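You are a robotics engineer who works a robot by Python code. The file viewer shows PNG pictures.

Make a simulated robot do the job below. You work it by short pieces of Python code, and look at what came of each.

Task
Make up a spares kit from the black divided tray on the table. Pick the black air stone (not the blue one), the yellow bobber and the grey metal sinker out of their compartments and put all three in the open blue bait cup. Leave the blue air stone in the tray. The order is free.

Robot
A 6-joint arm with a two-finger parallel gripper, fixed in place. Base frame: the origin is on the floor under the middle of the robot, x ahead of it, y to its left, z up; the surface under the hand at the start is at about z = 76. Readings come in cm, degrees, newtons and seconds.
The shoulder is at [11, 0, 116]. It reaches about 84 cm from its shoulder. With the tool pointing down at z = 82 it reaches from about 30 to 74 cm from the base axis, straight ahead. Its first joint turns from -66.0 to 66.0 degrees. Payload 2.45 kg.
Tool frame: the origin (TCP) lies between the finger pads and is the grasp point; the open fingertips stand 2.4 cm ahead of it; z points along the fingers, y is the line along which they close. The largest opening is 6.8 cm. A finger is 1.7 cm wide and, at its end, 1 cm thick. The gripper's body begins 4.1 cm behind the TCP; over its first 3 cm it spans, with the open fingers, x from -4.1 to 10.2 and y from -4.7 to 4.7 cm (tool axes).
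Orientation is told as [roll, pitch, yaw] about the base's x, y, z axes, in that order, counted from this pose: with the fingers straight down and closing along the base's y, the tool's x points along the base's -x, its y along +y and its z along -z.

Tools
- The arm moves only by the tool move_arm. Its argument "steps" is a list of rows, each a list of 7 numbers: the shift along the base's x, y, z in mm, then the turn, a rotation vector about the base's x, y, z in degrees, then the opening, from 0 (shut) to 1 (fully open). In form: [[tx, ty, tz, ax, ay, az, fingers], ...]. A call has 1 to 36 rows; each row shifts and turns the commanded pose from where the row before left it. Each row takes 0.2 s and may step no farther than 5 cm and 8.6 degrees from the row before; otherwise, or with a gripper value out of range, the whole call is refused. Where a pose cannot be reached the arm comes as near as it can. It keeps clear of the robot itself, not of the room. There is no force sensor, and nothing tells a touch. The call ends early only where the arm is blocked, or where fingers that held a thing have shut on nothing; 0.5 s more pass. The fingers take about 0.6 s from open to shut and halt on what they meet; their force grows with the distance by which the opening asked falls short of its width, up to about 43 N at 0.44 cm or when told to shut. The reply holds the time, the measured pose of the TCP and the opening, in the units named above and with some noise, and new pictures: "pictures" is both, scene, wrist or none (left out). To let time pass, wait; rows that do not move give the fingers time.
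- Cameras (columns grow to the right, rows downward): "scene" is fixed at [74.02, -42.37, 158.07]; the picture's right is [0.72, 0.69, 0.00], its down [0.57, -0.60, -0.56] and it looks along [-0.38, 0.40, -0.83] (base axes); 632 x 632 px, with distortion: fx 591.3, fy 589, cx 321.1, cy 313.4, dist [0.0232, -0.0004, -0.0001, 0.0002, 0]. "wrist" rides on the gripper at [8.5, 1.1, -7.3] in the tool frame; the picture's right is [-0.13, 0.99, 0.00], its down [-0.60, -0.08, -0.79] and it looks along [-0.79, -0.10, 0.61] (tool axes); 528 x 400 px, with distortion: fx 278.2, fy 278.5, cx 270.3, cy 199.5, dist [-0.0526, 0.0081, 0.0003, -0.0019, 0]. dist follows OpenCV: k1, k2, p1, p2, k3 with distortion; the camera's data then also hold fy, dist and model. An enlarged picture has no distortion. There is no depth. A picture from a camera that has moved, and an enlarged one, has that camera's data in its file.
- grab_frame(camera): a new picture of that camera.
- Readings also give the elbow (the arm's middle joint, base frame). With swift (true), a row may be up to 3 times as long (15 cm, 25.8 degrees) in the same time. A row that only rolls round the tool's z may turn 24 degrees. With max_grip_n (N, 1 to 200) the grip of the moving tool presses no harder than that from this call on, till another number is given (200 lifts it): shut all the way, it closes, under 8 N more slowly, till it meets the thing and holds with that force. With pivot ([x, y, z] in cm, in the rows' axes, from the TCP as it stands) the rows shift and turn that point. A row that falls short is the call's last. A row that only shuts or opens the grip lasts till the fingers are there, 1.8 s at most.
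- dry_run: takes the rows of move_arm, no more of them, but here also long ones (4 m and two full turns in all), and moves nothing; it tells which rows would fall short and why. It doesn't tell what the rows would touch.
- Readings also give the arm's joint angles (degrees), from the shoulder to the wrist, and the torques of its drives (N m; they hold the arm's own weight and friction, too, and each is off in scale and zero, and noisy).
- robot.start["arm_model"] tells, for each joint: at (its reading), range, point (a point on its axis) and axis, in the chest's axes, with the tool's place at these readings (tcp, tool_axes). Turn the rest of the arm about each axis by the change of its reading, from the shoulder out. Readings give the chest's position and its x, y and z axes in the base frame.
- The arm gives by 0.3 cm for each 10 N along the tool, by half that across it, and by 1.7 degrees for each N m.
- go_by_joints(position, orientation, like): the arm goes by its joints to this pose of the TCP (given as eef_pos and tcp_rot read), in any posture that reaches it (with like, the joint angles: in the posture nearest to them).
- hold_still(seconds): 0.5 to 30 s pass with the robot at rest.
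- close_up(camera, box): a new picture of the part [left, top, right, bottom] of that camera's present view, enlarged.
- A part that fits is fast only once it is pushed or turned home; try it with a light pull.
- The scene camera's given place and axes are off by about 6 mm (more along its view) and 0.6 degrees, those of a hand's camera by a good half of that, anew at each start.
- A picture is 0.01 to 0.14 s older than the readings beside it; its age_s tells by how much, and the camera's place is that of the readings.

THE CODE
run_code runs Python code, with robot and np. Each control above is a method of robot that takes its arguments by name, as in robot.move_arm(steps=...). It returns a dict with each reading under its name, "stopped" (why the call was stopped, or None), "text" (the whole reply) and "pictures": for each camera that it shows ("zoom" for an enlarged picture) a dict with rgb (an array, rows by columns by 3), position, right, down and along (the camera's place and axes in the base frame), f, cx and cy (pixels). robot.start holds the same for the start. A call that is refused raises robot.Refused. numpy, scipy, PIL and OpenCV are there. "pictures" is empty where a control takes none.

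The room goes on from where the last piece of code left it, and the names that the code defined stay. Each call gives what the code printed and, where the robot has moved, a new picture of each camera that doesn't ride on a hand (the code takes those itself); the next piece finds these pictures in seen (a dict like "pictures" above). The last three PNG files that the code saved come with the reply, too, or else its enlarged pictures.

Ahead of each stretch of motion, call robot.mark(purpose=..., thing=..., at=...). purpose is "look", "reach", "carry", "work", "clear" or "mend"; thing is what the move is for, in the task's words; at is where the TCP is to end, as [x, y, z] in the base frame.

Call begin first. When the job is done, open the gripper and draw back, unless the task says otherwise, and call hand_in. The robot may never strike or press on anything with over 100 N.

Request:
begin()

```text
The code runs in /workdir/runs/start0.
time: 0.0
eef_pos: [38.72, 19.97, 106.2]
tcp_rot: [0.1, 0.0, -0.1]
width: 6.82
joint angles: [-35.8, 10.1, 0.0, 126.2, 0.0, 43.6, 35.8]
joint torques: [-0.14, -6.51, 0.14, -4.24, 0.01, -0.03, 0.04]
elbow: [17.91, 4.8, 146.6]
chest position: [11.09, 0.07, 115.88]
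chest axes: [[1.0, 0.0, 0.0], [0.0, 1.0, 0.0], [0.0, 0.0, 1.0]]
at 0 s; pictures: scene
```

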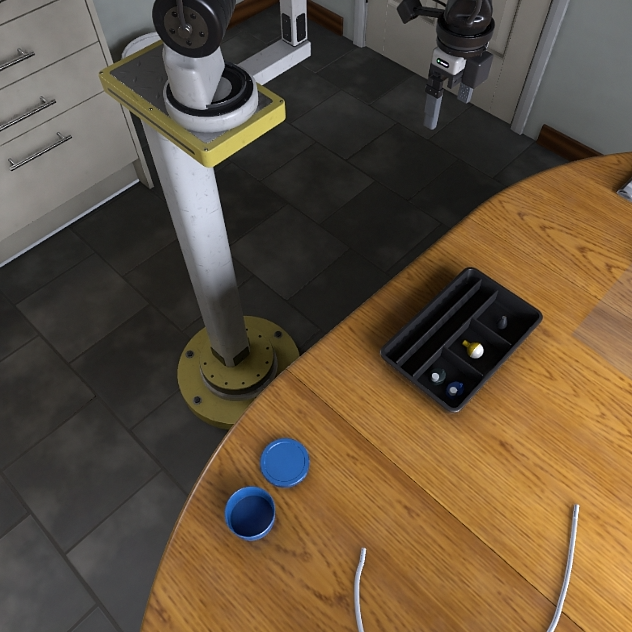

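```python
print(robot.start.keys())
print(robot.start['arm_model'])
from PIL import Image
def save(p,name): Image.fromarray(np.asarray(p['rgb']).astype(np.uint8)).save(name)
z1=robot.close_up(camera='scene',box=[370,250,550,430]); 
print(z1['text'])
p=z1['pictures']; print(p.keys()); 
z1=p['zoom']; print({k:v for k,v in z1.items() if k!='rgb'}, z1['rgb'].shape)
save(z1,'z1.png')
z2=robot.close_up(camera='scene',box=[205,425,325,545])['pictures']['zoom']; save(z2,'z2.png')
w0=robot.grab_frame(camera='wrist')['pictures']['wrist']; save(w0,'w0.png')
print({k:v for k,v in w0.items() if k!='rgb'})
s0=robot.start['pictures']['scene'];print({k:v for k,v in s0.items() if k!='rgb'})
```

```text
dict_keys(['stopped', 'text', 'time', 'eef_pos', 'tcp_rot', 'width', 'joint angles', 'joint torques', 'elbow', 'chest position', 'chest axes', 'pictures', 'arm_model'])
{'at': [-35.8, 10.11, 0.0, 126.2, 0.04, 43.6, 35.77], 'range': [[-64.0, 64.0], [-18.0, 155.0], [0.0, 0.0], [2.0, 147.0], [-164.0, 164.0], [-115.0, 115.0], [-172.0, 172.0]], 'point': [[0.0, 0.0, -11.8], [0.0, 0.0, 0.0], [1.35, 0.98, 9.36], [6.8, 4.9, 30.68], [14.63, 10.55, 24.72], [27.7, 19.98, 7.85], [27.71, 19.99, 1.25]], 'axis': [[0.0, 0.0, -1.0], [-0.585, 0.811, 0.0], [0.0, 0.0, 0.0], [-0.585, 0.811, 0.0], [0.5602, 0.4041, -0.7232], [-0.5846, 0.8113, 0.0004], [0.0009, 0.0012, -1.0]], 'slides': [False, False, False, False, False, False, False], 'tcp': [27.72, 20.0, -9.85], 'tool_axes': [[-1.0, -0.0001, -0.0009], [-0.0001, 1.0, 0.0012], [0.0009, 0.0012, -1.0]]}
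3.50 times; it has an f, cx and cy of its own
dict_keys(['zoom'])
{'position': array([ 74.02, -42.37, 158.07]), 'right': array([0.7249, 0.6888, 0.    ]), 'down': array([ 0.5723, -0.6022, -0.5566]), 'along': array([-0.3834,  0.4035, -0.8308]), 'f': 2069.5, 'cx': -168.6, 'cy': 222.5, 'age_s': 0.04} (632, 632, 3)
{'position': array([ 30.14,  21.09, 113.57]), 'right': array([1.280e-01, 9.917e-01, 5.000e-04]), 'down': array([ 0.6047, -0.0785,  0.7926]), 'along': array([ 0.7861, -0.1012, -0.6097]), 'f': 278.2, 'cx': 270.3, 'cy': 199.5, 'fy': 278.5, 'dist': array([-0.0526,  0.0081,  0.0003, -0.0019,  0.    ]), 'model': 'radial', 'age_s': 0.029}
{'position': array([ 74.02, -42.37, 158.07]), 'right': array([0.7249, 0.6888, 0.    ]), 'down': array([ 0.5723, -0.6022, -0.5566]), 'along': array([-0.3834,  0.4035, -0.8308]), 'f': 591.3, 'cx': 321.1, 'cy': 313.4, 'fy': 589.0, 'dist': array([ 0.0232, -0.0004, -0.0001,  0.0002,  0.    ]), 'model': 'radial', 'age_s': 0.04}
at 0 s; pictures: z1.png, z2.png, w0.png
```

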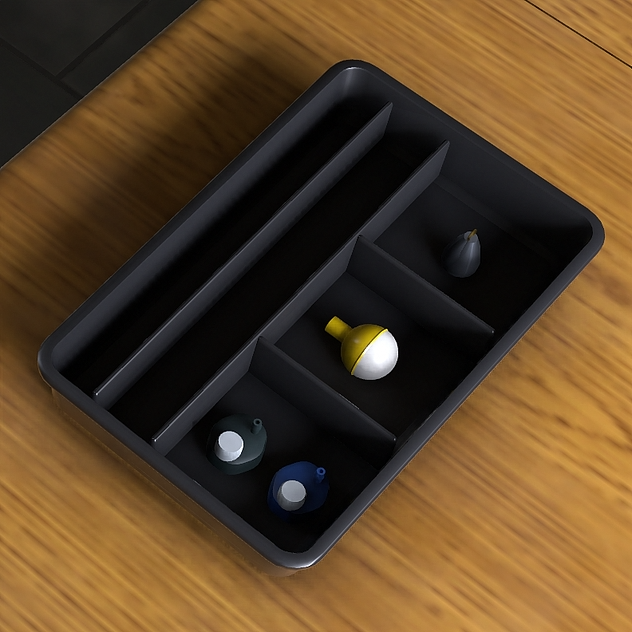

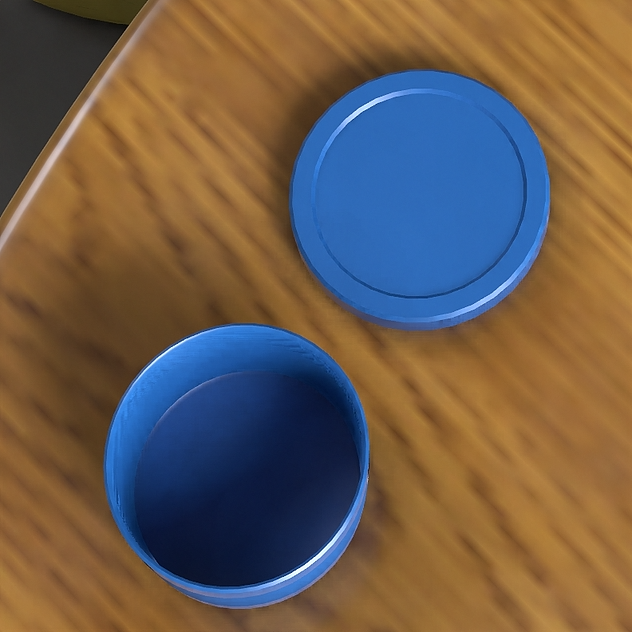

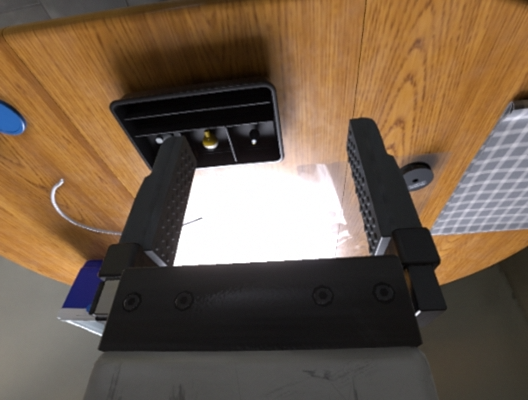

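```python
def gam(p,name,g=0.55):
    a=(np.asarray(p['rgb']).astype(float)/255)**g*255
    Image.fromarray(a.astype(np.uint8)).save(name)
def zoom(cam,box): return robot.close_up(camera=cam,box=box)['pictures']['zoom']
wz=zoom('wrist',[100,55,292,200]); gam(wz,'wz.png'); print({k:v for k,v in wz.items() if k!='rgb'}, wz['rgb'].shape)
z3=zoom('scene',[415,350,485,420]); gam(z3,'z3.png')
z4=zoom('scene',[452,300,522,370]); gam(z4,'z4.png')
```

```text
{'position': array([ 30.14,  21.09, 113.57]), 'right': array([1.280e-01, 9.917e-01, 5.000e-04]), 'down': array([ 0.6047, -0.0785,  0.7926]), 'along': array([ 0.7861, -0.1012, -0.6097]), 'f': 743.5, 'cx': 468.3, 'cy': 397.7, 'age_s': 0.029} (399, 528, 3)
at 0 s; pictures: wz.png, z3.png, z4.png
```

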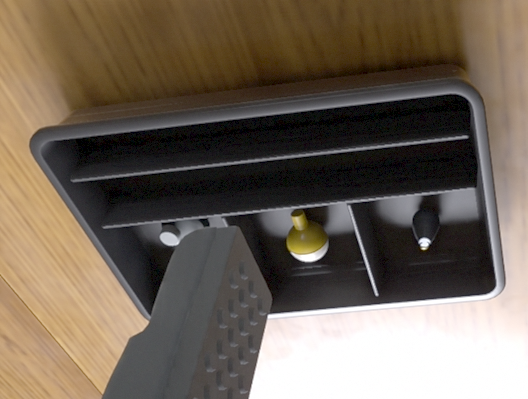

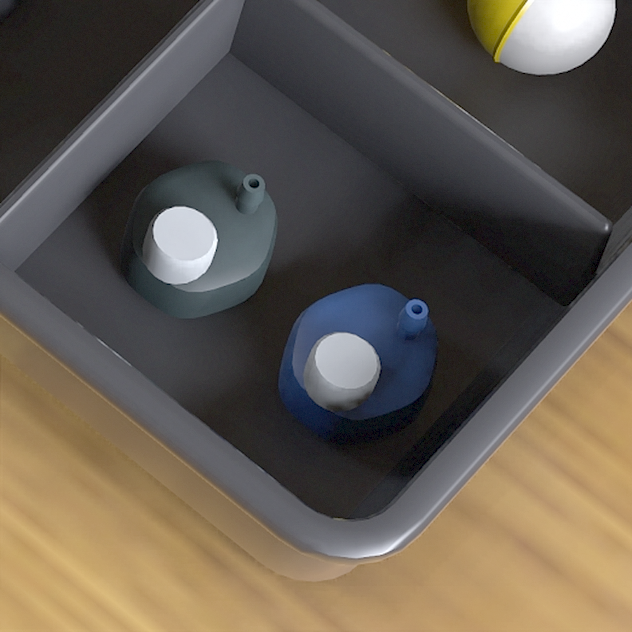

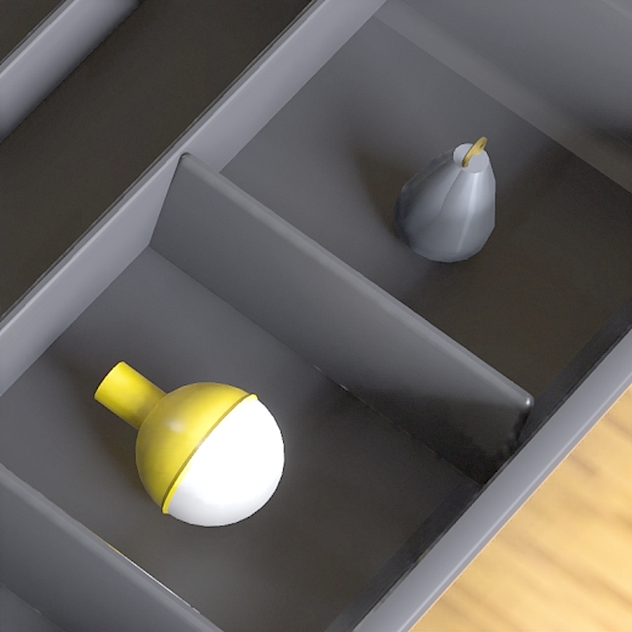

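```python
import cv2
np.set_printoptions(precision=2,suppress=True)
def ray(p,u,v):
    if 'dist' in p and p['dist'] is not None:
        K=np.array([[p['f'],0,p['cx']],[0,p.get('fy',p['f']),p['cy']],[0,0,1.]])
        x,y=cv2.undistortPoints(np.array([[[u,v]]],float),K,np.array(p['dist']))[0,0]
    else: x=(u-p['cx'])/p['f']; y=(v-p['cy'])/p['f']
    d=x*np.array(p['right'])+y*np.array(p['down'])+np.array(p['along'])
    return np.array(p['position'],float),d/np.linalg.norm(d)
def onz(p,u,v,z):
    o,d=ray(p,u,v); return o+d*(z-o[2])/d[2]
def tri(*obs):
    A=np.zeros((3,3));b=np.zeros(3);R=[]
    for p,u,v in obs:
        o,d=ray(p,u,v);M=np.eye(3)-np.outer(d,d);A+=M;b+=M@o;R.append((o,M))
    X=np.linalg.solve(A,b); return X,np.array([np.linalg.norm(M@(X-o)) for o,M in R])
def proj(p,X):
    X=np.array(X,float)-p['position']; z=X@p['along']; x=X@p['right']/z; y=X@p['down']/z
    if 'dist' in p:
        k1,k2,p1,p2,k3=p['dist']; r=x*x+y*y; c=1+k1*r+k2*r*r+k3*r**3
        x,y=x*c+2*p1*x*y+p2*(r+2*x*x),y*c+p1*(r+2*y*y)+2*p2*x*y
    return np.array([p['cx']+p['f']*x,p['cy']+p.get('fy',p['f'])*y])
C={'d1a':((96,396),(72,181)),'d1b':((390,102),(468,137)),'d2a':((154,441),(103,227)),'d2b':((448,141),(476,187)),'c2a':((360,236),(349,204)),'c2b':((493,333),(378,295)),'bob':((369.5,351.5),(308,241)),'eye':((472,235),(425,247)),'stone':((230,444),(168,239))}
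for k,(a,b) in C.items(): print(k,*tri((z1,*a),(wz,*b)))
for k,(u,v) in {'c1a':(259,338),'c1b':(395,439),'rimA':(40,370),'rimB':(350,60),'rimC':(604,235),'rimD':(290,567)}.items(): print(k,onz(z1,u,v,80.5))
for z in (76,80,81,82): print('cup rim',z,onz(z2,237,458,z),np.linalg.norm(onz(z2,105,458,z)-onz(z2,370,458,z)))
print('cup bottom',onz(z2,248,484,76.2))
```

```text
d1a [52.15 -3.17 79.75] [0.27 0.27]
d1b [52.2  18.48 79.88] [0.32 0.32]
d2a [55.34 -3.15 79.73] [0.26 0.26]
d2b [55.44 18.53 79.73] [0.35 0.35]
c2a [55.58 11.34 79.79] [0.31 0.31]
c2b [62.83 11.3  79.63] [0.27 0.27]
bob [59.14  7.67 78.21] [0.3 0.3]
eye [59.26 14.97 79.69] [0.28 0.28]
stone [57.53 -0.5  78.64] [0.29 0.29]
c1a [55.87  3.73 80.5 ]
c1b [63.02  3.71 80.5 ]
rimA [50.   -4.05 80.5 ]
rimB [49.71 19.07 80.5 ]
rimC [63.85 18.73 80.5 ]
rimD [63.31 -4.08 80.5 ]
cup rim 76 [ 51.6  -32.82  76.  ] 6.849027789097873
cup rim 80 [ 52.69 -33.29  80.  ] 6.515213835687483
cup rim 81 [ 52.96 -33.4   81.  ] 6.431760347334879
cup rim 82 [ 53.24 -33.52  82.  ] 6.348306858982282
cup bottom [ 52.34 -33.09  76.2 ]
at 0 s; pictures: none, as the robot has not moved
```

```python
g0=zoom('scene',[390,20,510,140]); gam(g0,'g0.png',0.7)
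wl=zoom('wrist',[60,110,290,290]); gam(wl,'wl.png',0.6)
wr=zoom('wrist',[270,100,500,280]); gam(wr,'wr.png',0.6)
for p in (g0,wl,wr): print({k:v for k,v in p.items() if k!='rgb'})
```

```text
{'position': array([ 74.02, -42.37, 158.07]), 'right': array([0.72, 0.69, 0.  ]), 'down': array([ 0.57, -0.6 , -0.56]), 'along': array([-0.38,  0.4 , -0.83]), 'f': 3125.9, 'cx': -362.0, 'cy': 1547.7, 'age_s': 0.04}
{'position': array([ 30.14,  21.09, 113.57]), 'right': array([0.13, 0.99, 0.  ]), 'down': array([ 0.6 , -0.08,  0.79]), 'along': array([ 0.79, -0.1 , -0.61]), 'f': 598.9, 'cx': 475.6, 'cy': 198.5, 'age_s': 0.029}
{'position': array([ 30.14,  21.09, 113.57]), 'right': array([0.13, 0.99, 0.  ]), 'down': array([ 0.6 , -0.08,  0.79]), 'along': array([ 0.79, -0.1 , -0.61]), 'f': 591.3, 'cx': 8.4, 'cy': 221.0, 'age_s': 0.029}
at 0 s; pictures: g0.png, wl.png, wr.png
```

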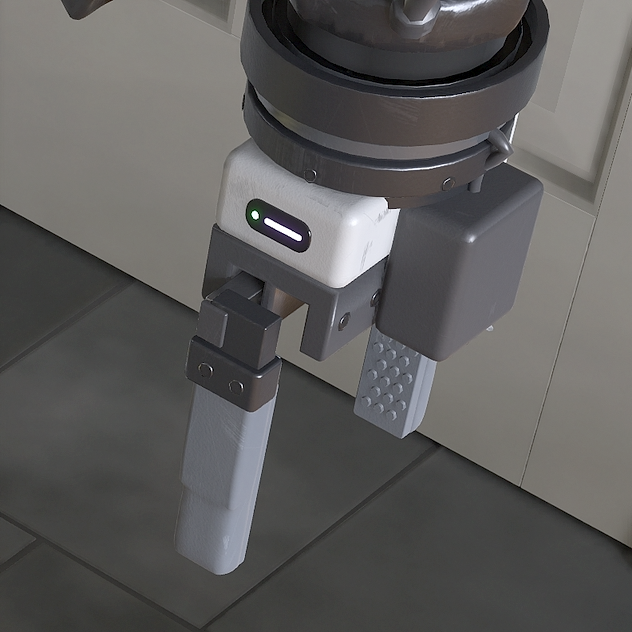

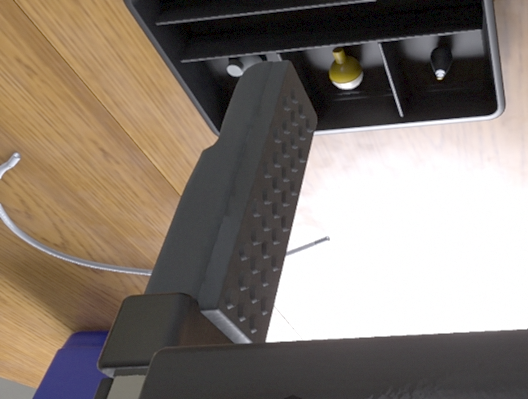

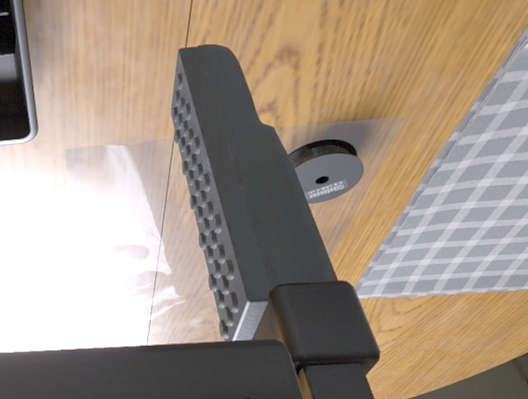

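```python
def onp(p,u,v,ax,val):
    o,d=ray(p,u,v); return o+d*(val-o[ax])/d[ax]
T=np.array(robot.start['eef_pos'])
for n,(p,u,v) in {'R tip in':(wr,179,49),'R tip out':(wr,228,46),'R step in':(wr,260,122),'R step out':(wr,274,127),'R base out':(wr,338,281),'R pad base':(wr,247,301),'R clamp':(wr,353,284),
  'L tip in':(wl,289,61),'L tip out':(wl,247,66),'L step in':(wl,216,146),'L step out':(wl,203,151),'L base out':(wl,146,293),'L pad base':(wl,218,309),'L clamp':(wl,124,298)}.items():
    print(n,onp(p,u,v,0,T[0]-0.85)-T)
print('L far tip',onp(wl,317,122,0,T[0]+0.85)-T, 'R far tip',onp(wr,172,112,0,T[0]+.85)-T)
for d in ([.85,-3.41,-2.4],[.85,-4.41,-2.4],[-.85,-4.41,-2.4],[.85,3.41,-2.4],[-.85,3.41,-2.4],[.85,4.41,-2.4]): print(d,proj(g0,T+d))
print(tri((g0,403,438),(wr,172,112))[0]-T, tri((g0,403,438),(wr,172,112))[1])
print(tri((g0,354,412),(wr,179,49))[0]-T, tri((g0,354,412),(wr,179,49))[1])
```

```text
R tip in [-0.85  3.6  -2.67]
R tip out [-0.85  4.55 -2.6 ]
R step in [-0.85  4.61 -0.39]
R step out [-0.85  4.81 -0.24]
R base out [-0.85  4.85  2.92]
R pad base [-0.85  3.54  3.15]
R clamp [-0.85  5.03  2.98]
L tip in [-0.85 -3.87 -2.71]
L tip out [-0.85 -4.8  -2.69]
L step in [-0.85 -4.86 -0.38]
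L step out [-0.85 -5.09 -0.28]
L base out [-0.85 -5.16  2.75]
L pad base [-0.85 -3.85  3.12]
L clamp [-0.85 -5.51  2.81]
L far tip [ 0.85 -3.82 -2.56] R far tip [ 0.85  3.61 -2.67]
[0.85, -3.41, -2.4] [232.84 595.67]
[0.85, -4.41, -2.4] [209.42 614.01]
[-0.85, -4.41, -2.4] [158.1  584.46]
[0.85, 3.41, -2.4] [386.65 475.2 ]
[-0.85, 3.41, -2.4] [335.88 447.8 ]
[0.85, 4.41, -2.4] [408.37 458.2 ]
[ 0.54  3.78 -1.89] [0.43 0.43]
[-1.1   3.75 -1.85] [0.42 0.42]
at 0 s; pictures: none, as the robot has not moved
```

```python
z5=zoom('scene',[215,478,287,550]); gam(z5,'z5.png',0.7)
print({k:v for k,v in z5.items() if k!='rgb'})
z6=zoom('scene',[420,358,456,394]); gam(z6,'z6.png',0.5)
print({k:v for k,v in z6.items() if k!='rgb'})
```

```text
{'position': array([ 74.02, -42.37, 158.07]), 'right': array([0.72, 0.69, 0.  ]), 'down': array([ 0.57, -0.6 , -0.56]), 'along': array([-0.38,  0.4 , -0.83]), 'f': 5201.7, 'cx': 930.8, 'cy': -1450.2, 'age_s': 0.04}
{'position': array([ 74.02, -42.37, 158.07]), 'right': array([0.72, 0.69, 0.  ]), 'down': array([ 0.57, -0.6 , -0.56]), 'along': array([-0.38,  0.4 , -0.83]), 'f': 9352.6, 'cx': -1530.9, 'cy': -676.8, 'age_s': 0.04}
at 0 s; pictures: z5.png, z6.png
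```

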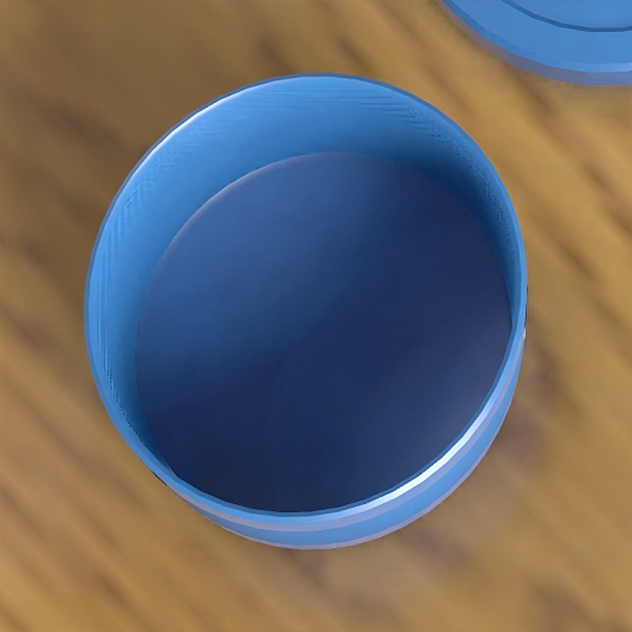

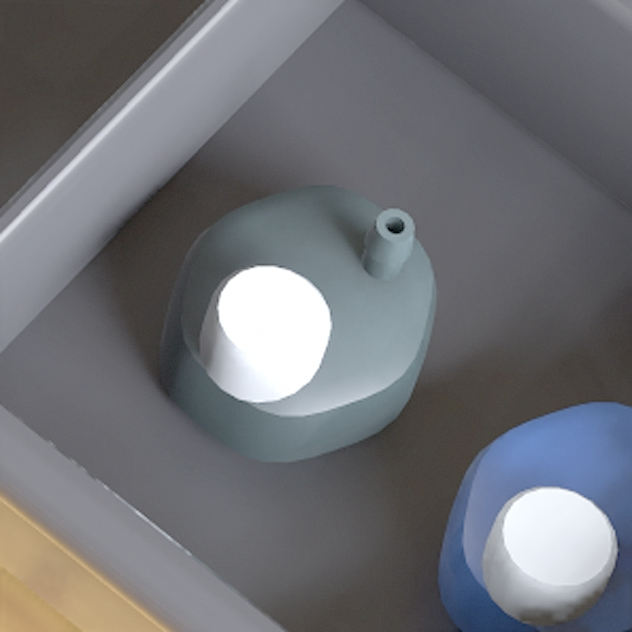

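```python
from scipy.optimize import least_squares
def circ(P):
    P=np.array(P)[:,:2]; r=least_squares(lambda q:np.linalg.norm(P-q[:2],axis=1)-q[2],[*P.mean(0),3]); return r.x,np.abs(r.fun).max()
rim_in=[(320,77),(223,102),(149,159),(100,243),(89,320),(106,397),(176,477),(290,513),(370,500),(440,461),(495,393),(522,300),(505,205),(443,117)]
floor=[(330,152),(270,165),(215,196),(170,245),(142,310),(135,370),(150,435),(420,173),(480,235),(511,310)]
print('floor',circ([onz(z5,*q,76.2) for q in floor]))
for z in (78.5,79,79.5,80): print(z,circ([onz(z5,*q,z) for q in rim_in]))
top=[(183,328),(188,262),(208,228),(250,202),(322,184),(350,190),(420,243),(436,290),(424,345),(380,391),(305,416),(255,405),(205,370)]
bot=[(160,370),(170,402),(215,440),(260,461),(300,461),(370,438),(400,415)]
for q in top: print('top',onz(z6,*q,77.6))
for q in bot: print('bot',onz(z6,*q,76.4))
print('cyl',onz(z6,274,320,78.7),np.linalg.norm(onz(z6,218,320,78.7)-onz(z6,331,320,78.7)),'noz',onz(z6,395,225,78.7))
```

```text
floor (array([ 52.33, -33.11,   2.89]), np.float64(0.04821033915930295))
78.5 (array([ 52.21, -33.05,   3.24]), np.float64(0.03798908578979665))
79 (array([ 52.35, -33.1 ,   3.22]), np.float64(0.03775037091592637))
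79.5 (array([ 52.49, -33.16,   3.2 ]), np.float64(0.037511656031596896))
80 (array([ 52.62, -33.22,   3.18]), np.float64(0.037272941152162176))
top [56.94 -0.35 77.6 ]
top [56.53  0.25 77.6 ]
top [56.44  0.68 77.6 ]
top [56.56  1.19 77.6 ]
top [56.95  1.84 77.6 ]
top [57.19  1.97 77.6 ]
top [58.04  1.97 77.6 ]
top [58.46  1.66 77.6 ]
top [58.74  1.1  77.6 ]
top [58.73  0.41 77.6 ]
top [58.37 -0.3  77.6 ]
top [57.95 -0.54 77.6 ]
top [57.37 -0.57 77.6 ]
bot [56.8  -0.25 76.4 ]
bot [57.09 -0.46 76.4 ]
bot [57.66 -0.48 76.4 ]
bot [58.12 -0.36 76.4 ]
bot [58.4 -0.1 76.4]
bot [58.74  0.57 76.4 ]
bot [58.8   0.97 76.4 ]
cyl [57.75 -0.26 78.7 ] 1.0772996869375793 noz [57.96  1.36 78.7 ]
at 0 s; pictures: none, as the robot has not moved
```

```python
from scipy.spatial.transform import Rotation as Rot
cmd=np.array(robot.start['eef_pos'],float); cyaw=0.0; cop=1.0
LOG=[]
def rows_to(P,yaw=None,op=None,n=None,v=3.0,ease=True):
    P=np.array(P,float); d=P-cmd; yaw=cyaw if yaw is None else yaw; op=cop if op is None else op
    if n is None: n=max(2,int(np.ceil(max(np.linalg.norm(d)/v,abs(yaw-cyaw)/5.))))
    t=np.linspace(0,1,n+1); s=(3*t*t-2*t**3) if ease else t
    return [[*(d*10*(s[i+1]-s[i])),0,0,(yaw-cyaw)*(s[i+1]-s[i]),cop+(op-cop)*t[i+1]] for i in range(n)]
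def run(rows,pictures='wrist',**kw):
    global cmd,cyaw,cop
    rows=[[float(x) for x in r] for r in rows]
    r=robot.move_arm(steps=rows,pictures=pictures,**kw)
    A=np.array(rows); cmd=cmd+A[:,:3].sum(0)/10; cyaw+=A[:,5].sum(); cop=A[-1,6]
    print('cmd',cmd,round(cyaw,1),'| pos',r['eef_pos'],r['tcp_rot'],'w',r['width'],'stopped',r['stopped'],'tq',r['joint torques']); LOG.append(r); return r
robot.mark(purpose='reach',thing='black air stone',at=[57.5,0.5,79.1])
r1=run(rows_to([52,6,94],op=0.85))
w1=r1['pictures']['wrist']; gam(w1,'w1.png',0.7)
```

```text
cmd [52.  6. 94.] 0.0 | pos [51.84, 6.13, 93.85] [0.0, 0.0, 0.0] w 5.94 stopped None tq [-0.35, -9.93, 0.21, -3.19, -0.1, -0.14, 0.11]
at 2 s; pictures: scene, w1.png
```

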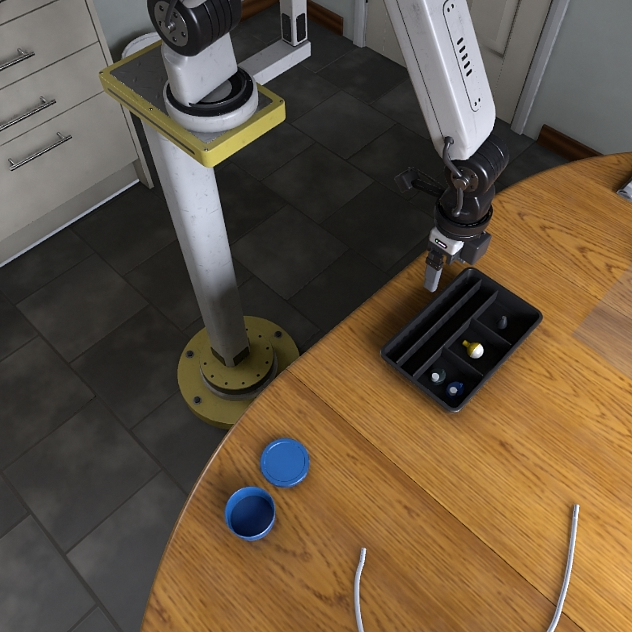

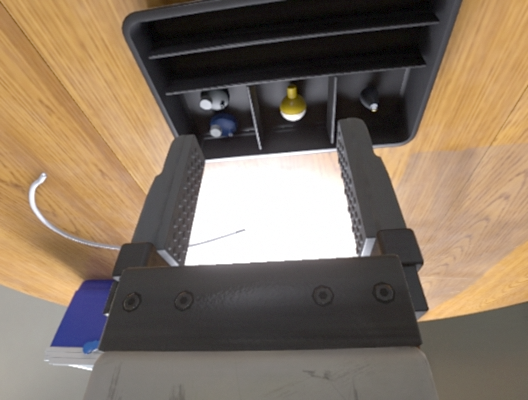

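```python
a1=zoom('wrist',[140,40,300,160]); gam(a1,'a1.png',0.6)
b1=zoom('wrist',[265,10,455,155]); gam(b1,'b1.png',0.6)
g1=zoom('scene',[405,215,495,305]); gam(g1,'g1.png',0.6)
for p in (w1,a1,b1): print(p['position'],p['along']*100,p['right']*100)
```

```text
[ 43.36   7.1  101.37] [ 78.86 -10.24 -60.64] [12.84 99.17 -0.06]
[ 43.36   7.1  101.37] [ 78.86 -10.24 -60.64] [12.84 99.17 -0.06]
[ 43.36   7.1  101.37] [ 78.86 -10.24 -60.64] [12.84 99.17 -0.06]
at 2 s; pictures: a1.png, b1.png, g1.png
```

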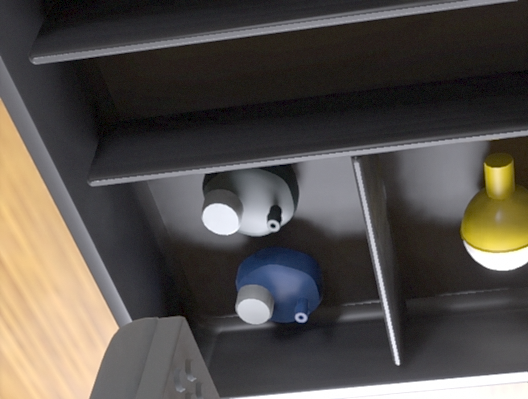

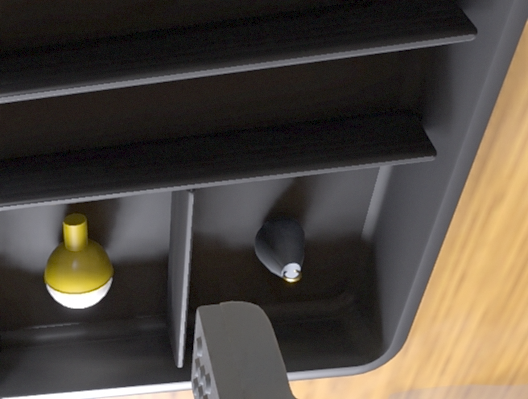

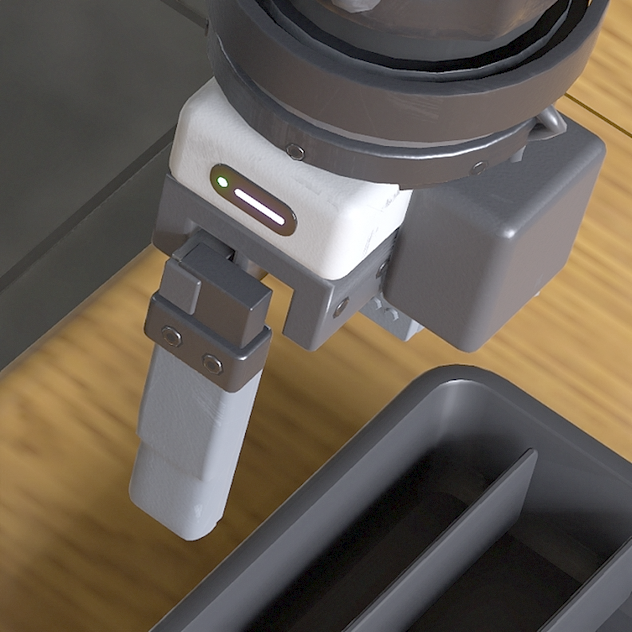

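```python
T0=np.array(robot.start['eef_pos']);T1=np.array(r1['eef_pos'])
# obs: (name, picture, kind, view, u, v)
OBS=[]
def add(p,kind,view,**k):
    for n,(u,v) in k.items(): OBS.append((n,p,kind,view,u,v))
add(z1,'s',0,d1a=(96,396),d1b=(390,102),d2a=(154,441),d2b=(448,141),c1a=(259,338))
add(z3,'s',0,kc=(184,235.5),kn=(253,184),bc=(347,360),bn=(417,309),c1b=(609,227))
add(z4,'s',0,c2a=(187,155),c2b=(529,402),bob=(210,454),sk=(471,157))
add(wz,'w',0,d1a=(72,181),d1b=(468,137),d2a=(103,227),d2b=(476,187),c2a=(349,204),c2b=(378,295),bob=(308,241),kc=(168,239),sk=(425,242))
add(a1,'w',1,d1a=(32,61),d2a=(90,183),c1a=(356,158),c1b=(398,364),kc=(220.5,219),kn=(273.5,225),bc=(252.5,311),bn=(301,317.5))
add(b1,'w',1,d1b=(476,36),d2b=(436,158),c2a=(191,191),c2b=(180,366),bob=(79,274),sk=(292,271))
# known points: (X, picture, kind, view,u,v, sigma cm)
KN=[(T0+[.85,3.5,-2.4],g0,'s',0,403,438,.12),(T0+[-.85,3.5,-2.4],g0,'s',0,354,412,.12),(T1+[.85,3.05,-2.4],g1,'s',1,406,341,.12)]
def cam_tcp(p): return p['position']+np.array([8.5,-1.1,-7.3])
Tw=cam_tcp(wr)
KN+=[(Tw+[-.85,3.5,-2.4],wr,'w',None,179,49,.1),(Tw+[.85,3.5,-2.4],wr,'w',None,172,112,.1),(Tw+[-.85,-3.5,-2.4],wl,'w',None,289,61,.1),(Tw+[.85,-3.5,-2.4],wl,'w',None,317,122,.1)]
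def corr(p,kind,view,q):
    c=dict(p)
    if kind=='s': dt=q[0:3];R=Rot.from_rotvec(np.radians(q[3:6])).as_matrix()
    else:
        M=np.array([p['right'],p['down'],p['along']]).T
        dt=M@q[6:9];rv=M@q[9:12]
        if view is not None: dt=dt+q[12+6*view:15+6*view]; rv=rv+q[15+6*view:18+6*view]
        R=Rot.from_rotvec(np.radians(rv)).as_matrix()
    c['position']=p['position']+dt
    for k in ('right','down','along'): c[k]=R@p[k]
    return c
def solve(NV):
    global Q,PT
    names=sorted({o[0] for o in OBS}); nq=12+6*NV
    X0=[tri(*[(o[1],o[4],o[5]) for o in OBS if o[0]==n])[0] for n in names]
    sig=np.array([.5]*3+[.5]*3+[.3]*3+[.3]*3+([.06]*3+[.08]*3)*NV)
    def res1(X,p,kind,view,u,v,q):
        c=corr(p,kind,view,q); return (proj(c,X)-[u,v])/c['f']*((X-c['position'])@c['along'])
    def f(x):
        q=x[:nq];P=dict(zip(names,x[nq:].reshape(-1,3)));r=[q/sig]
        for n,p,kind,view,u,v in OBS: r.append(res1(P[n],p,kind,view,u,v,q)/.05)
        for X,p,kind,view,u,v,s in KN: r.append(res1(X,p,kind,view,u,v,q)/s)
        return np.concatenate(r)
    s=least_squares(f,np.r_[np.zeros(nq),np.ravel(X0)],loss='soft_l1')
    Q=s.x[:nq];PT=dict(zip(names,s.x[nq:].reshape(-1,3)))
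    sd=np.sqrt(np.diag(np.linalg.inv(s.jac.T@s.jac)))
    print('Q',Q[:12],Q[12:],'rms',np.sqrt(np.mean(s.fun**2)),'max',np.abs(s.fun).max())
    for i,n in enumerate(names): print(n,PT[n],sd[nq+3*i:nq+3*i+3])
    print('known res',s.fun[-2*len(KN):])
solve(2)
```

```text
Q [ 0.03 -0.45 -0.02 -0.18 -0.54  0.25  0.13 -0.04  0.49 -0.31 -0.01 -0.27] [ 0.02 -0.01  0.02 -0.01 -0.04 -0.02 -0.02  0.01 -0.03 -0.01  0.03  0.03] rms 0.38119575041791315 max 1.62653449888833
bc [61.62 -0.9  78.21] [0.15 0.12 0.18]
bn [61.93  0.61 78.35] [0.15 0.12 0.18]
bob [59.87  7.28 77.67] [0.14 0.11 0.17]
c1a [56.22  3.54 79.21] [0.13 0.11 0.17]
c1b [63.46  3.55 79.26] [0.15 0.11 0.18]
c2a [56.26 10.99 79.2 ] [0.13 0.1  0.16]
c2b [63.49 10.99 79.19] [0.14 0.11 0.17]
d1a [52.87 -3.7  79.19] [0.13 0.11 0.18]
d1b [52.8  18.2  79.23] [0.12 0.11 0.15]
d2a [56.08 -3.66 79.22] [0.13 0.12 0.18]
d2b [56.08 18.24 79.16] [0.13 0.11 0.16]
kc [58.24 -0.91 78.17] [0.14 0.11 0.18]
kn [58.53  0.62 78.3 ] [0.14 0.11 0.18]
sk [59.84 14.72 78.86] [0.13 0.11 0.17]
known res [-0.14  0.26 -0.51 -0.14  0.36  0.4   0.19 -0.03 -0.07  0.75  0.05 -0.12
  0.17 -0.3 ]
at 2 s; pictures: none, as the robot has not moved
```

```python
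S=lambda p:corr(p,'s',0,Q)
W=lambda p,v=None:corr(p,'w',v,Q)
print('floor c1a',onp(S(z3),231,51,1,3.46),onp(S(z3),231,51,0,56.16))
print('floor c2a',onp(S(z4),149,243,1,10.91),onp(S(z4),149,243,0,56.16))
print('c1 base',onp(S(z3),560,300,1,3.46))
for q in top: print('top',onz(S(z6),*q,77.4))
for q in bot: print('bot',onz(S(z6),*q,76.35))
print('rim inner -y',[onz(S(z3),*q,79.8) for q in [(20,275),(130,365),(300,505)]])
print('cup floor',circ([onz(S(z5),*q,76.2) for q in floor]))
for z in (78.5,79,79.5): print(z,circ([onz(S(z5),*q,z) for q in rim_in]))
o,d=ray(S(z4),210,454); D=np.linalg.norm(PT['bob']-o); print('bob dia',D*np.linalg.norm(ray(z4,210,382)[1]-ray(z4,210,526)[1]))
print('sinker dia',100*np.linalg.norm(ray(z4,396,195)[1]-ray(z4,492,232)[1]),np.linalg.norm(PT['sk']-o))
```

```text
floor c1a [56.28  3.46 76.43] [56.16  3.78 75.88]
floor c2a [56.25 10.91 76.38] [56.16 11.2  75.95]
c1 base [63.3   3.46 76.47]
top [57.56 -1.19 77.4 ]
top [57.15 -0.59 77.4 ]
top [57.06 -0.17 77.4 ]
top [57.18  0.34 77.4 ]
top [57.56  0.99 77.4 ]
top [57.8   1.12 77.4 ]
top [58.65  1.13 77.4 ]
top [59.07  0.83 77.4 ]
top [59.35  0.27 77.4 ]
top [59.34 -0.42 77.4 ]
top [58.99 -1.13 77.4 ]
top [58.57 -1.37 77.4 ]
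top [57.99 -1.4  77.4 ]
bot [57.47 -1.17 76.35]
bot [57.75 -1.38 76.35]
bot [58.32 -1.4  76.35]
bot [58.77 -1.27 76.35]
bot [59.05 -1.01 76.35]
bot [59.39 -0.34 76.35]
bot [59.45  0.06 76.35]
rim inner -y [array([57.09, -4.2 , 79.8 ]), array([59.4 , -4.24, 79.8 ]), array([62.88, -4.3 , 79.8 ])]
cup floor (array([ 53.16, -33.95,   2.88]), np.float64(0.04654402029187299))
78.5 (array([ 53.01, -33.88,   3.22]), np.float64(0.03742881068008641))
79 (array([ 53.15, -33.93,   3.2 ]), np.float64(0.037193550733763736))
79.5 (array([ 53.28, -33.99,   3.18]), np.float64(0.036958290784256054))
bob dia 2.496048498399758
sinker dia 1.7748979033239993 98.91220516541094
at 2 s; pictures: none, as the robot has not moved
```

```python
robot.mark(purpose='reach',thing='black air stone',at=[58.3,-0.1,79.05])
r2=run(rows_to([58.35,-0.15,84.0],op=3.7/6.8))
w2=r2['pictures']['wrist']; gam(w2,'w2.png',0.6)
a2=zoom('wrist',[180,50,360,186]); gam(a2,'a2.png',0.6)
g2=zoom('scene',[400,310,500,410]); gam(g2,'g2.png',0.6)
print(cam_tcp(w2))
```

```text
cmd [58.35 -0.15 84.  ] 0.0 | pos [58.26, -0.12, 84.02] [0.1, 0.2, 0.1] w 3.72 stopped None tq [-0.51, -12.45, 0.06, -2.94, -0.14, -0.11, 0.08]
[58.3  -0.07 84.13]
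at 3 s; pictures: scene, w2.png, a2.png, g2.png
```

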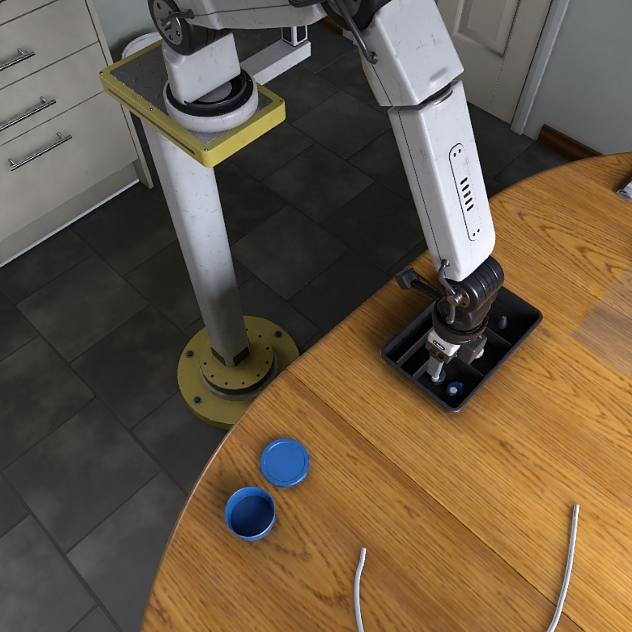

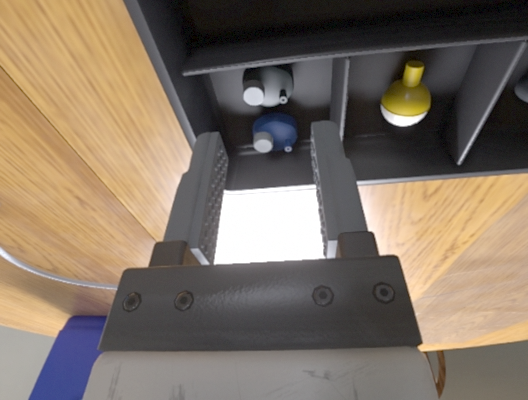

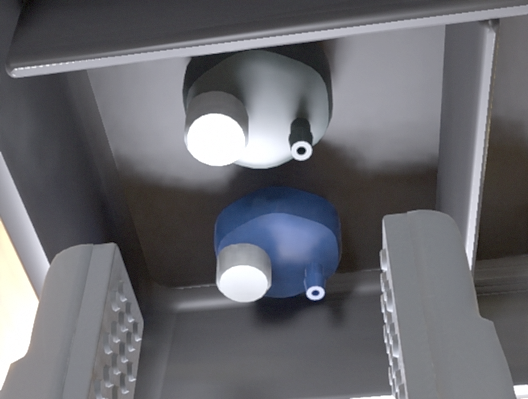

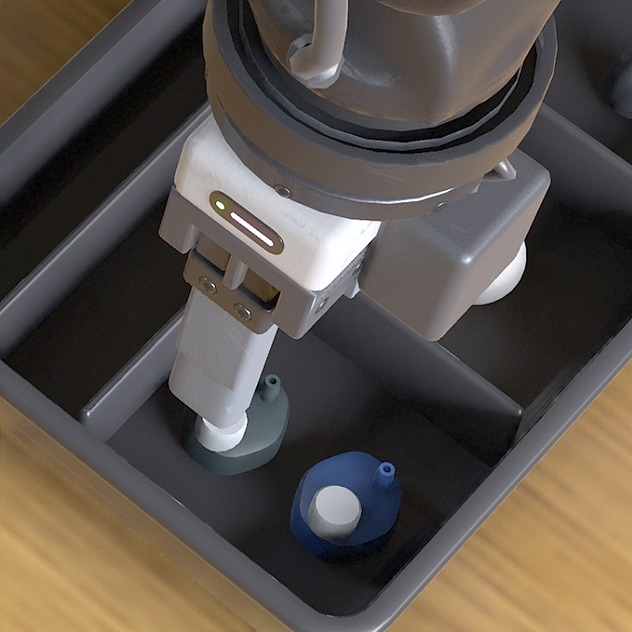

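```python
add(a2,'w',2,d2a=(10,72),c1a=(492,22),kc=(216,139.5),kn=(301.5,150.5),bc=(243,283),bn=(315.5,293))
def tool_R(r): return Rot.from_euler('xyz',r['tcp_rot'],degrees=True).as_matrix()
T2=cam_tcp(a2)
KN+=[(T2+[-.85,1.95,-2.4],a2,'w',None,384,216,.1),(T2+[-.85,-1.95,-2.4],a2,'w',None,117,244,.1),(T2+[.85,-1.95,-2.4],a2,'w',None,143,320,.1)]
solve(3)
for n,(u,v) in {'Rin':(384,216),'Rout':(452,214),'Lin':(117,244),'Lout':(57,250)}.items(): print(n,onz(W(a2,2),u,v,81.65))
print('stone sides',onz(W(a2,2),183,100,77.2),onz(W(a2,2),333,100,77.2),'floor edge',onz(W(a2,2),88,72,76.35),onz(W(a2,2),443,100,76.35))
```

```text
Q [-0.01 -0.28 -0.19 -0.19 -0.48  0.25  0.11 -0.    0.53 -0.2   0.04 -0.24] [ 0.02 -0.02  0.02 -0.01 -0.05 -0.03 -0.05  0.04 -0.04  0.01  0.05  0.04
  0.03 -0.03 -0.   -0.01 -0.01 -0.  ] rms 0.38719295439391466 max 1.7666767218070445
bc [61.54 -0.82 78.22] [0.13 0.08 0.15]
bn [61.85  0.68 78.37] [0.13 0.08 0.15]
bob [59.79  7.33 77.7 ] [0.12 0.08 0.15]
c1a [56.15  3.61 79.24] [0.11 0.08 0.15]
c1b [63.38  3.62 79.28] [0.13 0.09 0.15]
c2a [56.19 11.03 79.24] [0.11 0.08 0.14]
c2b [63.41 11.03 79.22] [0.13 0.09 0.15]
d1a [52.81 -3.62 79.22] [0.11 0.09 0.16]
d1b [52.75 18.22 79.28] [0.11 0.09 0.14]
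d2a [56.01 -3.58 79.25] [0.11 0.09 0.16]
d2b [56.01 18.26 79.2 ] [0.11 0.09 0.15]
kc [58.17 -0.83 78.2 ] [0.12 0.08 0.16]
kn [58.46  0.68 78.34] [0.12 0.08 0.16]
sk [59.77 14.75 78.89] [0.12 0.08 0.14]
known res [-0.19  0.26 -0.59 -0.14  0.43  0.87  0.35 -0.3   0.09  0.53 -0.01 -0.34
  0.12 -0.45 -0.02  0.06 -0.16 -0.04  0.17  1.05]
Rin [57.53  1.86 81.65]
Rout [57.62  2.82 81.65]
Lin [57.55 -2.06 81.65]
Lout [57.55 -2.98 81.65]
stone sides [57.9  -1.43 77.2 ] [58.24  1.32 77.2 ] floor edge [57.59 -3.26 76.35] [59.    3.47 76.35]
at 3 s; pictures: none, as the robot has not moved
```

```python
robot.mark(purpose='reach',thing='black air stone',at=[58.2,-0.05,79.0])
r3=run(rows_to([58.25,-0.1,79.0],n=5)+[[0,0,0,0,0,0,cop],[0,0,0,0,0,0,0]],max_grip_n=15)
w3=r3['pictures']['wrist']
a3=zoom('wrist',[180,70,360,206]); gam(a3,'a3.png',0.6)
g3=zoom('scene',[400,330,480,410]); gam(g3,'g3.png',0.6)
```

```text
cmd [58.25 -0.1  79.  ] 0.0 | pos [58.29, -0.06, 78.96] [0.0, 0.1, 0.1] w 2.58 stopped None tq [-0.44, -12.33, 0.34, -2.92, -0.03, -0.11, 0.04]
at 6 s; pictures: scene, a3.png, g3.png
```

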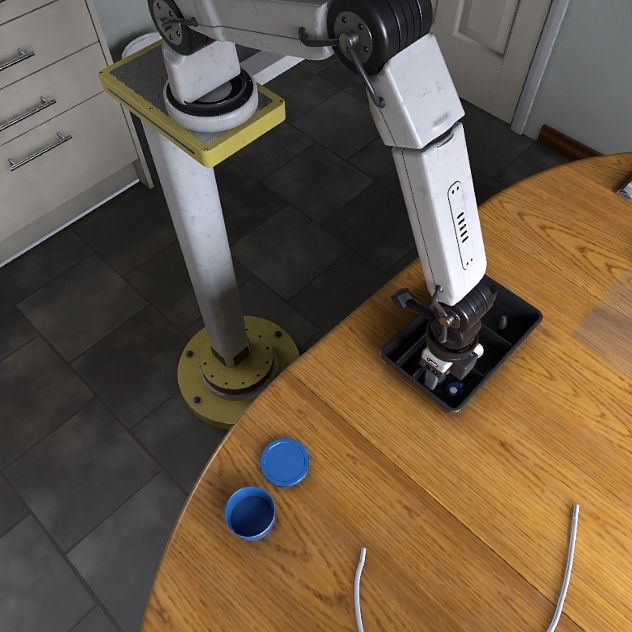

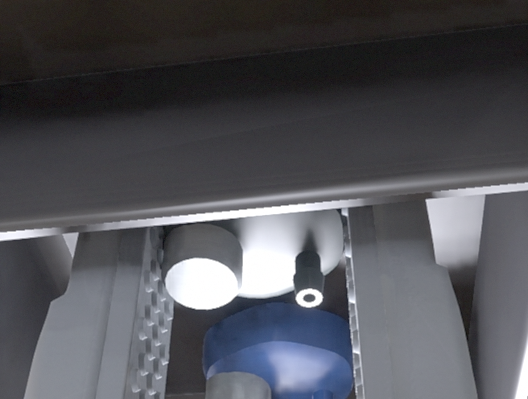

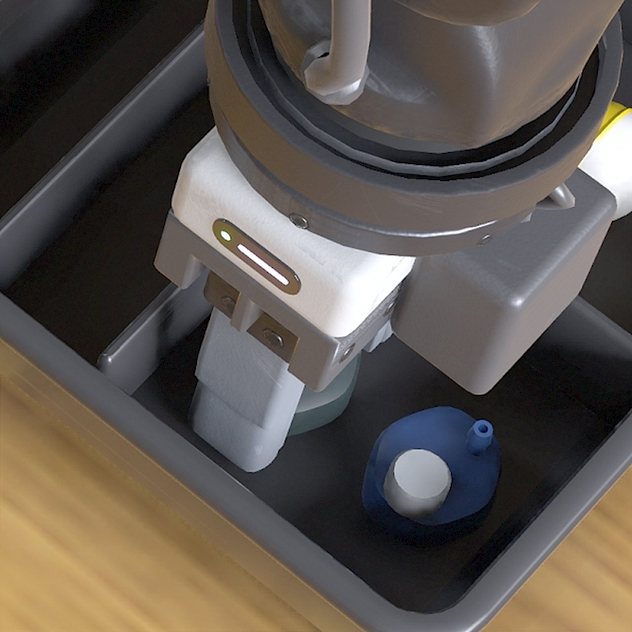

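```python
def path_rows(WP,rad=4.0,yaw=None,op=None,v=3.0,n=None,span=(0.15,0.9)):
    """rounded polyline from cmd through WP, eased; yaw and opening change on the way"""
    P=[cmd.copy()]+[np.array(w,float) for w in WP]; pts=[P[0]]
    for i in range(1,len(P)-1):
        a,b,c=P[i-1:i+2]; la=np.linalg.norm(b-a);lc=np.linalg.norm(c-b)
        ra,rc=rad[i-1] if isinstance(rad,list) else (rad,rad)
        A=b+(a-b)/la*min(ra,la*.5);Cc=b+(c-b)/lc*min(rc,lc*(.5 if i<len(P)-2 else 1))
        for t in np.linspace(0,1,20): pts.append((1-t)**2*A+2*t*(1-t)*b+t*t*Cc)
    pts.append(P[-1]);pts=np.array(pts)
    L=np.r_[0,np.cumsum(np.linalg.norm(np.diff(pts,axis=0),axis=1))]
    if n is None: n=int(np.ceil(L[-1]/v))
    t=np.linspace(0,1,n+1);s=3*t*t-2*t**3
    X=np.array([np.interp(s*L[-1],L,pts[:,k]) for k in range(3)]).T
    u=np.clip((s-span[0])/(span[1]-span[0]),0,1)
    yaw=cyaw if yaw is None else yaw; op=cop if op is None else op
    return [[*((X[i+1]-X[i])*10),0,0,(yaw-cyaw)*(u[i+1]-u[i]),cop+(op-cop)*u[i+1]] for i in range(n)]
print(circ([onz(S(z5),*q,79) for q in rim_in]))
rows=path_rows([[58.25,-0.1,87],[52.35,-33.85,87],[52.35,-33.85,84.5]],rad=[(3.5,6),(6,2.5)],v=2.7)
print(cmd+np.cumsum(np.array(rows)[:,:3],0)/10)
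print(robot.dry_run(steps=[[float(x) for x in r] for r in rows])['text'])
robot.mark(purpose='carry',thing='black air stone',at=[52.3,-33.85,79.0])
r4=run(rows)
w4=r4['pictures']['wrist']; gam(w4,'w4.png',0.7)
a4=zoom('wrist',[170,40,370,191]); gam(a4,'a4.png',0.7)
g4=zoom('scene',[195,440,305,550]); gam(g4,'g4.png',0.7)
```

```text
(array([ 53.07, -33.78,   3.2 ]), np.float64(0.03703480682570781))
[[ 58.25  -0.1   79.47]
 [ 58.25  -0.1   80.79]
 [ 58.25  -0.1   82.85]
 [ 58.14  -0.71  85.38]
 [ 57.67  -3.42  86.78]
 [ 57.06  -6.88  87.  ]
 [ 56.42 -10.59  87.  ]
 [ 55.75 -14.42  87.  ]
 [ 55.08 -18.25  87.  ]
 [ 54.43 -21.97  87.  ]
 [ 53.82 -25.44  87.  ]
 [ 53.28 -28.54  86.99]
 [ 52.82 -31.16  86.73]
 [ 52.49 -33.04  86.01]
 [ 52.36 -33.79  84.96]
 [ 52.35 -33.85  84.5 ]]
every row is in reach
cmd [ 52.35 -33.85  84.5 ] 0.0 | pos [52.24, -33.75, 84.5] [0.1, 0.2, 0.1] w 2.58 stopped None tq [-0.8, -13.33, 0.36, -4.24, -0.06, -0.02, 0.11]
at 10 s; pictures: scene, w4.png, a4.png, g4.png
```

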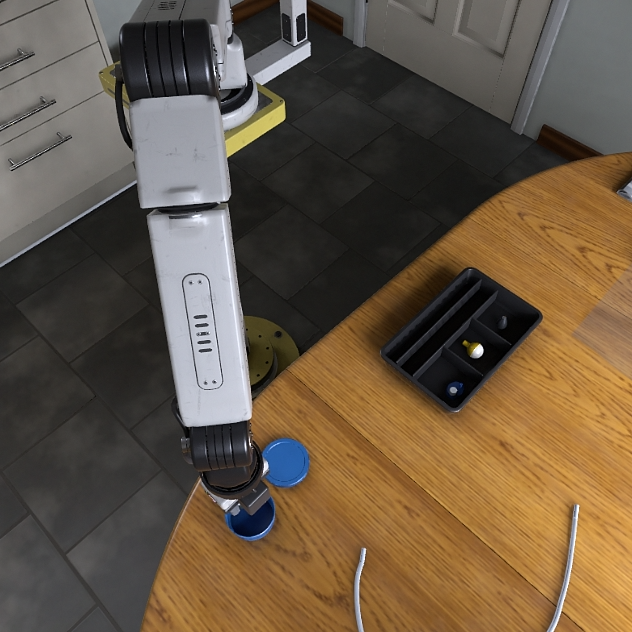

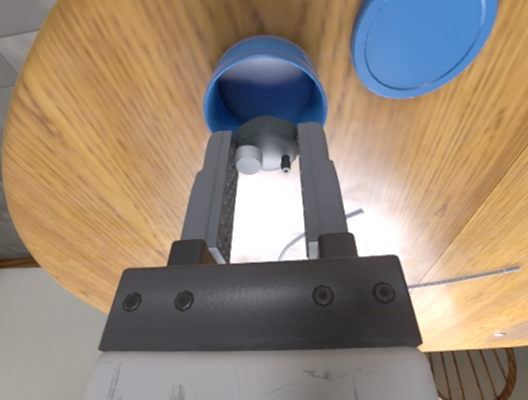

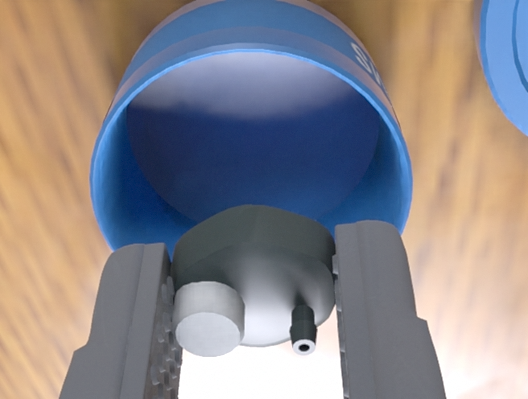

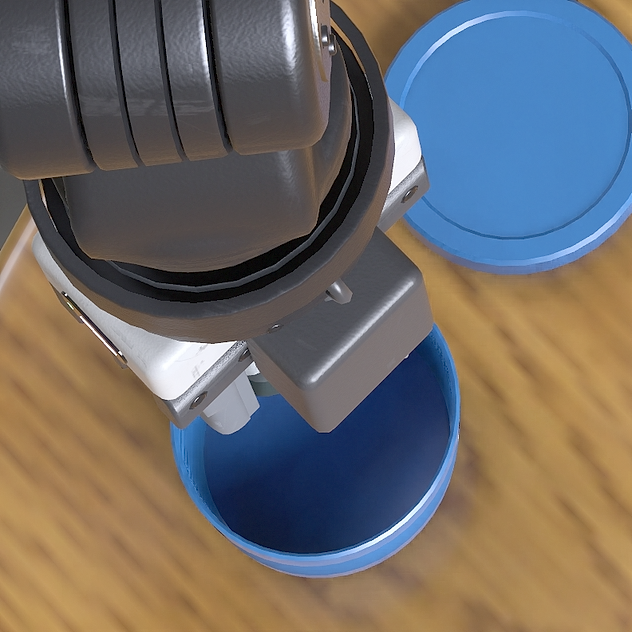

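```python
rw=[(250,50),(200,55),(160,73),(125,102),(101,145),(94,190),(104,232),(300,57),(345,80),(380,112),(402,152),(409,190),(404,222)]
for z in (78.6,78.8,79,79.2,79.4): print(z,circ([onz(W(a4),*q,z) for q in rw]),circ([onz(S(z5),*q,z) for q in rim_in])[0])
fw=[(127,120),(133,160),(155,192),(190,218),(325,217),(355,190),(374,155),(379,125)]
for z in (76,76.2,76.4): print(z,circ([onz(W(a4),*q,z) for q in fw]),circ([onz(S(z5),*q,z) for q in floor])[0])
print(cam_tcp(a4))
for n,(u,v) in {'Rin':(336,226),'Rout':(402,228),'Lin':(163,244),'Lout':(107,251)}.items(): print(n,onz(W(a4),u,v,82.15))
print('stone',onz(W(a4),209,334,83.7),onz(W(a4),304,347,83.85),onz(W(a4),250,205,81.85))
```

```text
78.6 (array([ 53.65, -34.05,   3.36]), np.float64(0.030929532768611434)) [ 52.97 -33.74   3.21]
78.8 (array([ 53.51, -34.03,   3.31]), np.float64(0.030456401592350968)) [ 53.02 -33.76   3.2 ]
79 (array([ 53.36, -34.01,   3.25]), np.float64(0.02998327041831228)) [ 53.07 -33.78   3.2 ]
79.2 (array([ 53.22, -33.98,   3.2 ]), np.float64(0.029510139238480892)) [ 53.13 -33.8    3.19]
79.4 (array([ 53.07, -33.96,   3.15]), np.float64(0.02903700806286258)) [ 53.18 -33.83   3.18]
76 (array([ 53.47, -34.01,   2.97]), np.float64(0.049414241027648576)) [ 53.03 -33.78   2.88]
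76.2 (array([ 53.35, -33.99,   2.93]), np.float64(0.04878373216565102)) [ 53.08 -33.8    2.88]
76.4 (array([ 53.23, -33.97,   2.9 ]), np.float64(0.04815322331515226)) [ 53.13 -33.82   2.87]
[ 52.31 -33.73  84.7 ]
Rin [ 51.6  -32.34  82.15]
Rout [ 51.77 -31.28  82.15]
Lin [ 51.61 -35.2   82.15]
Lout [ 51.64 -36.16  82.15]
stone [ 52.23 -34.46  83.7 ] [ 52.55 -32.99  83.85] [ 51.25 -33.69  81.85]
at 10 s; pictures: none, as the robot has not moved
```

```python
robot.mark(purpose='carry',thing='black air stone',at=[52.45,-34.0,79.0])
r5=run(path_rows([[52.45,-34.03,82.5],[52.45,-34.03,79.0]],rad=1,n=6))
a5=zoom('wrist',[140,70,400,267]); gam(a5,'a5.png',0.7)
for z in (79,79.2,79.4): pass
print(cam_tcp(a5))
```

```text
cmd [ 52.45 -34.03  79.  ] 0.0 | pos [52.6, -33.92, 79.15] [0.0, 0.1, 0.1] w 2.58 stopped None tq [-0.36, -10.35, 0.29, -3.24, -0.05, -0.37, 0.08]
[ 52.41 -34.07  79.29]
at 11 s; pictures: scene, a5.png
```

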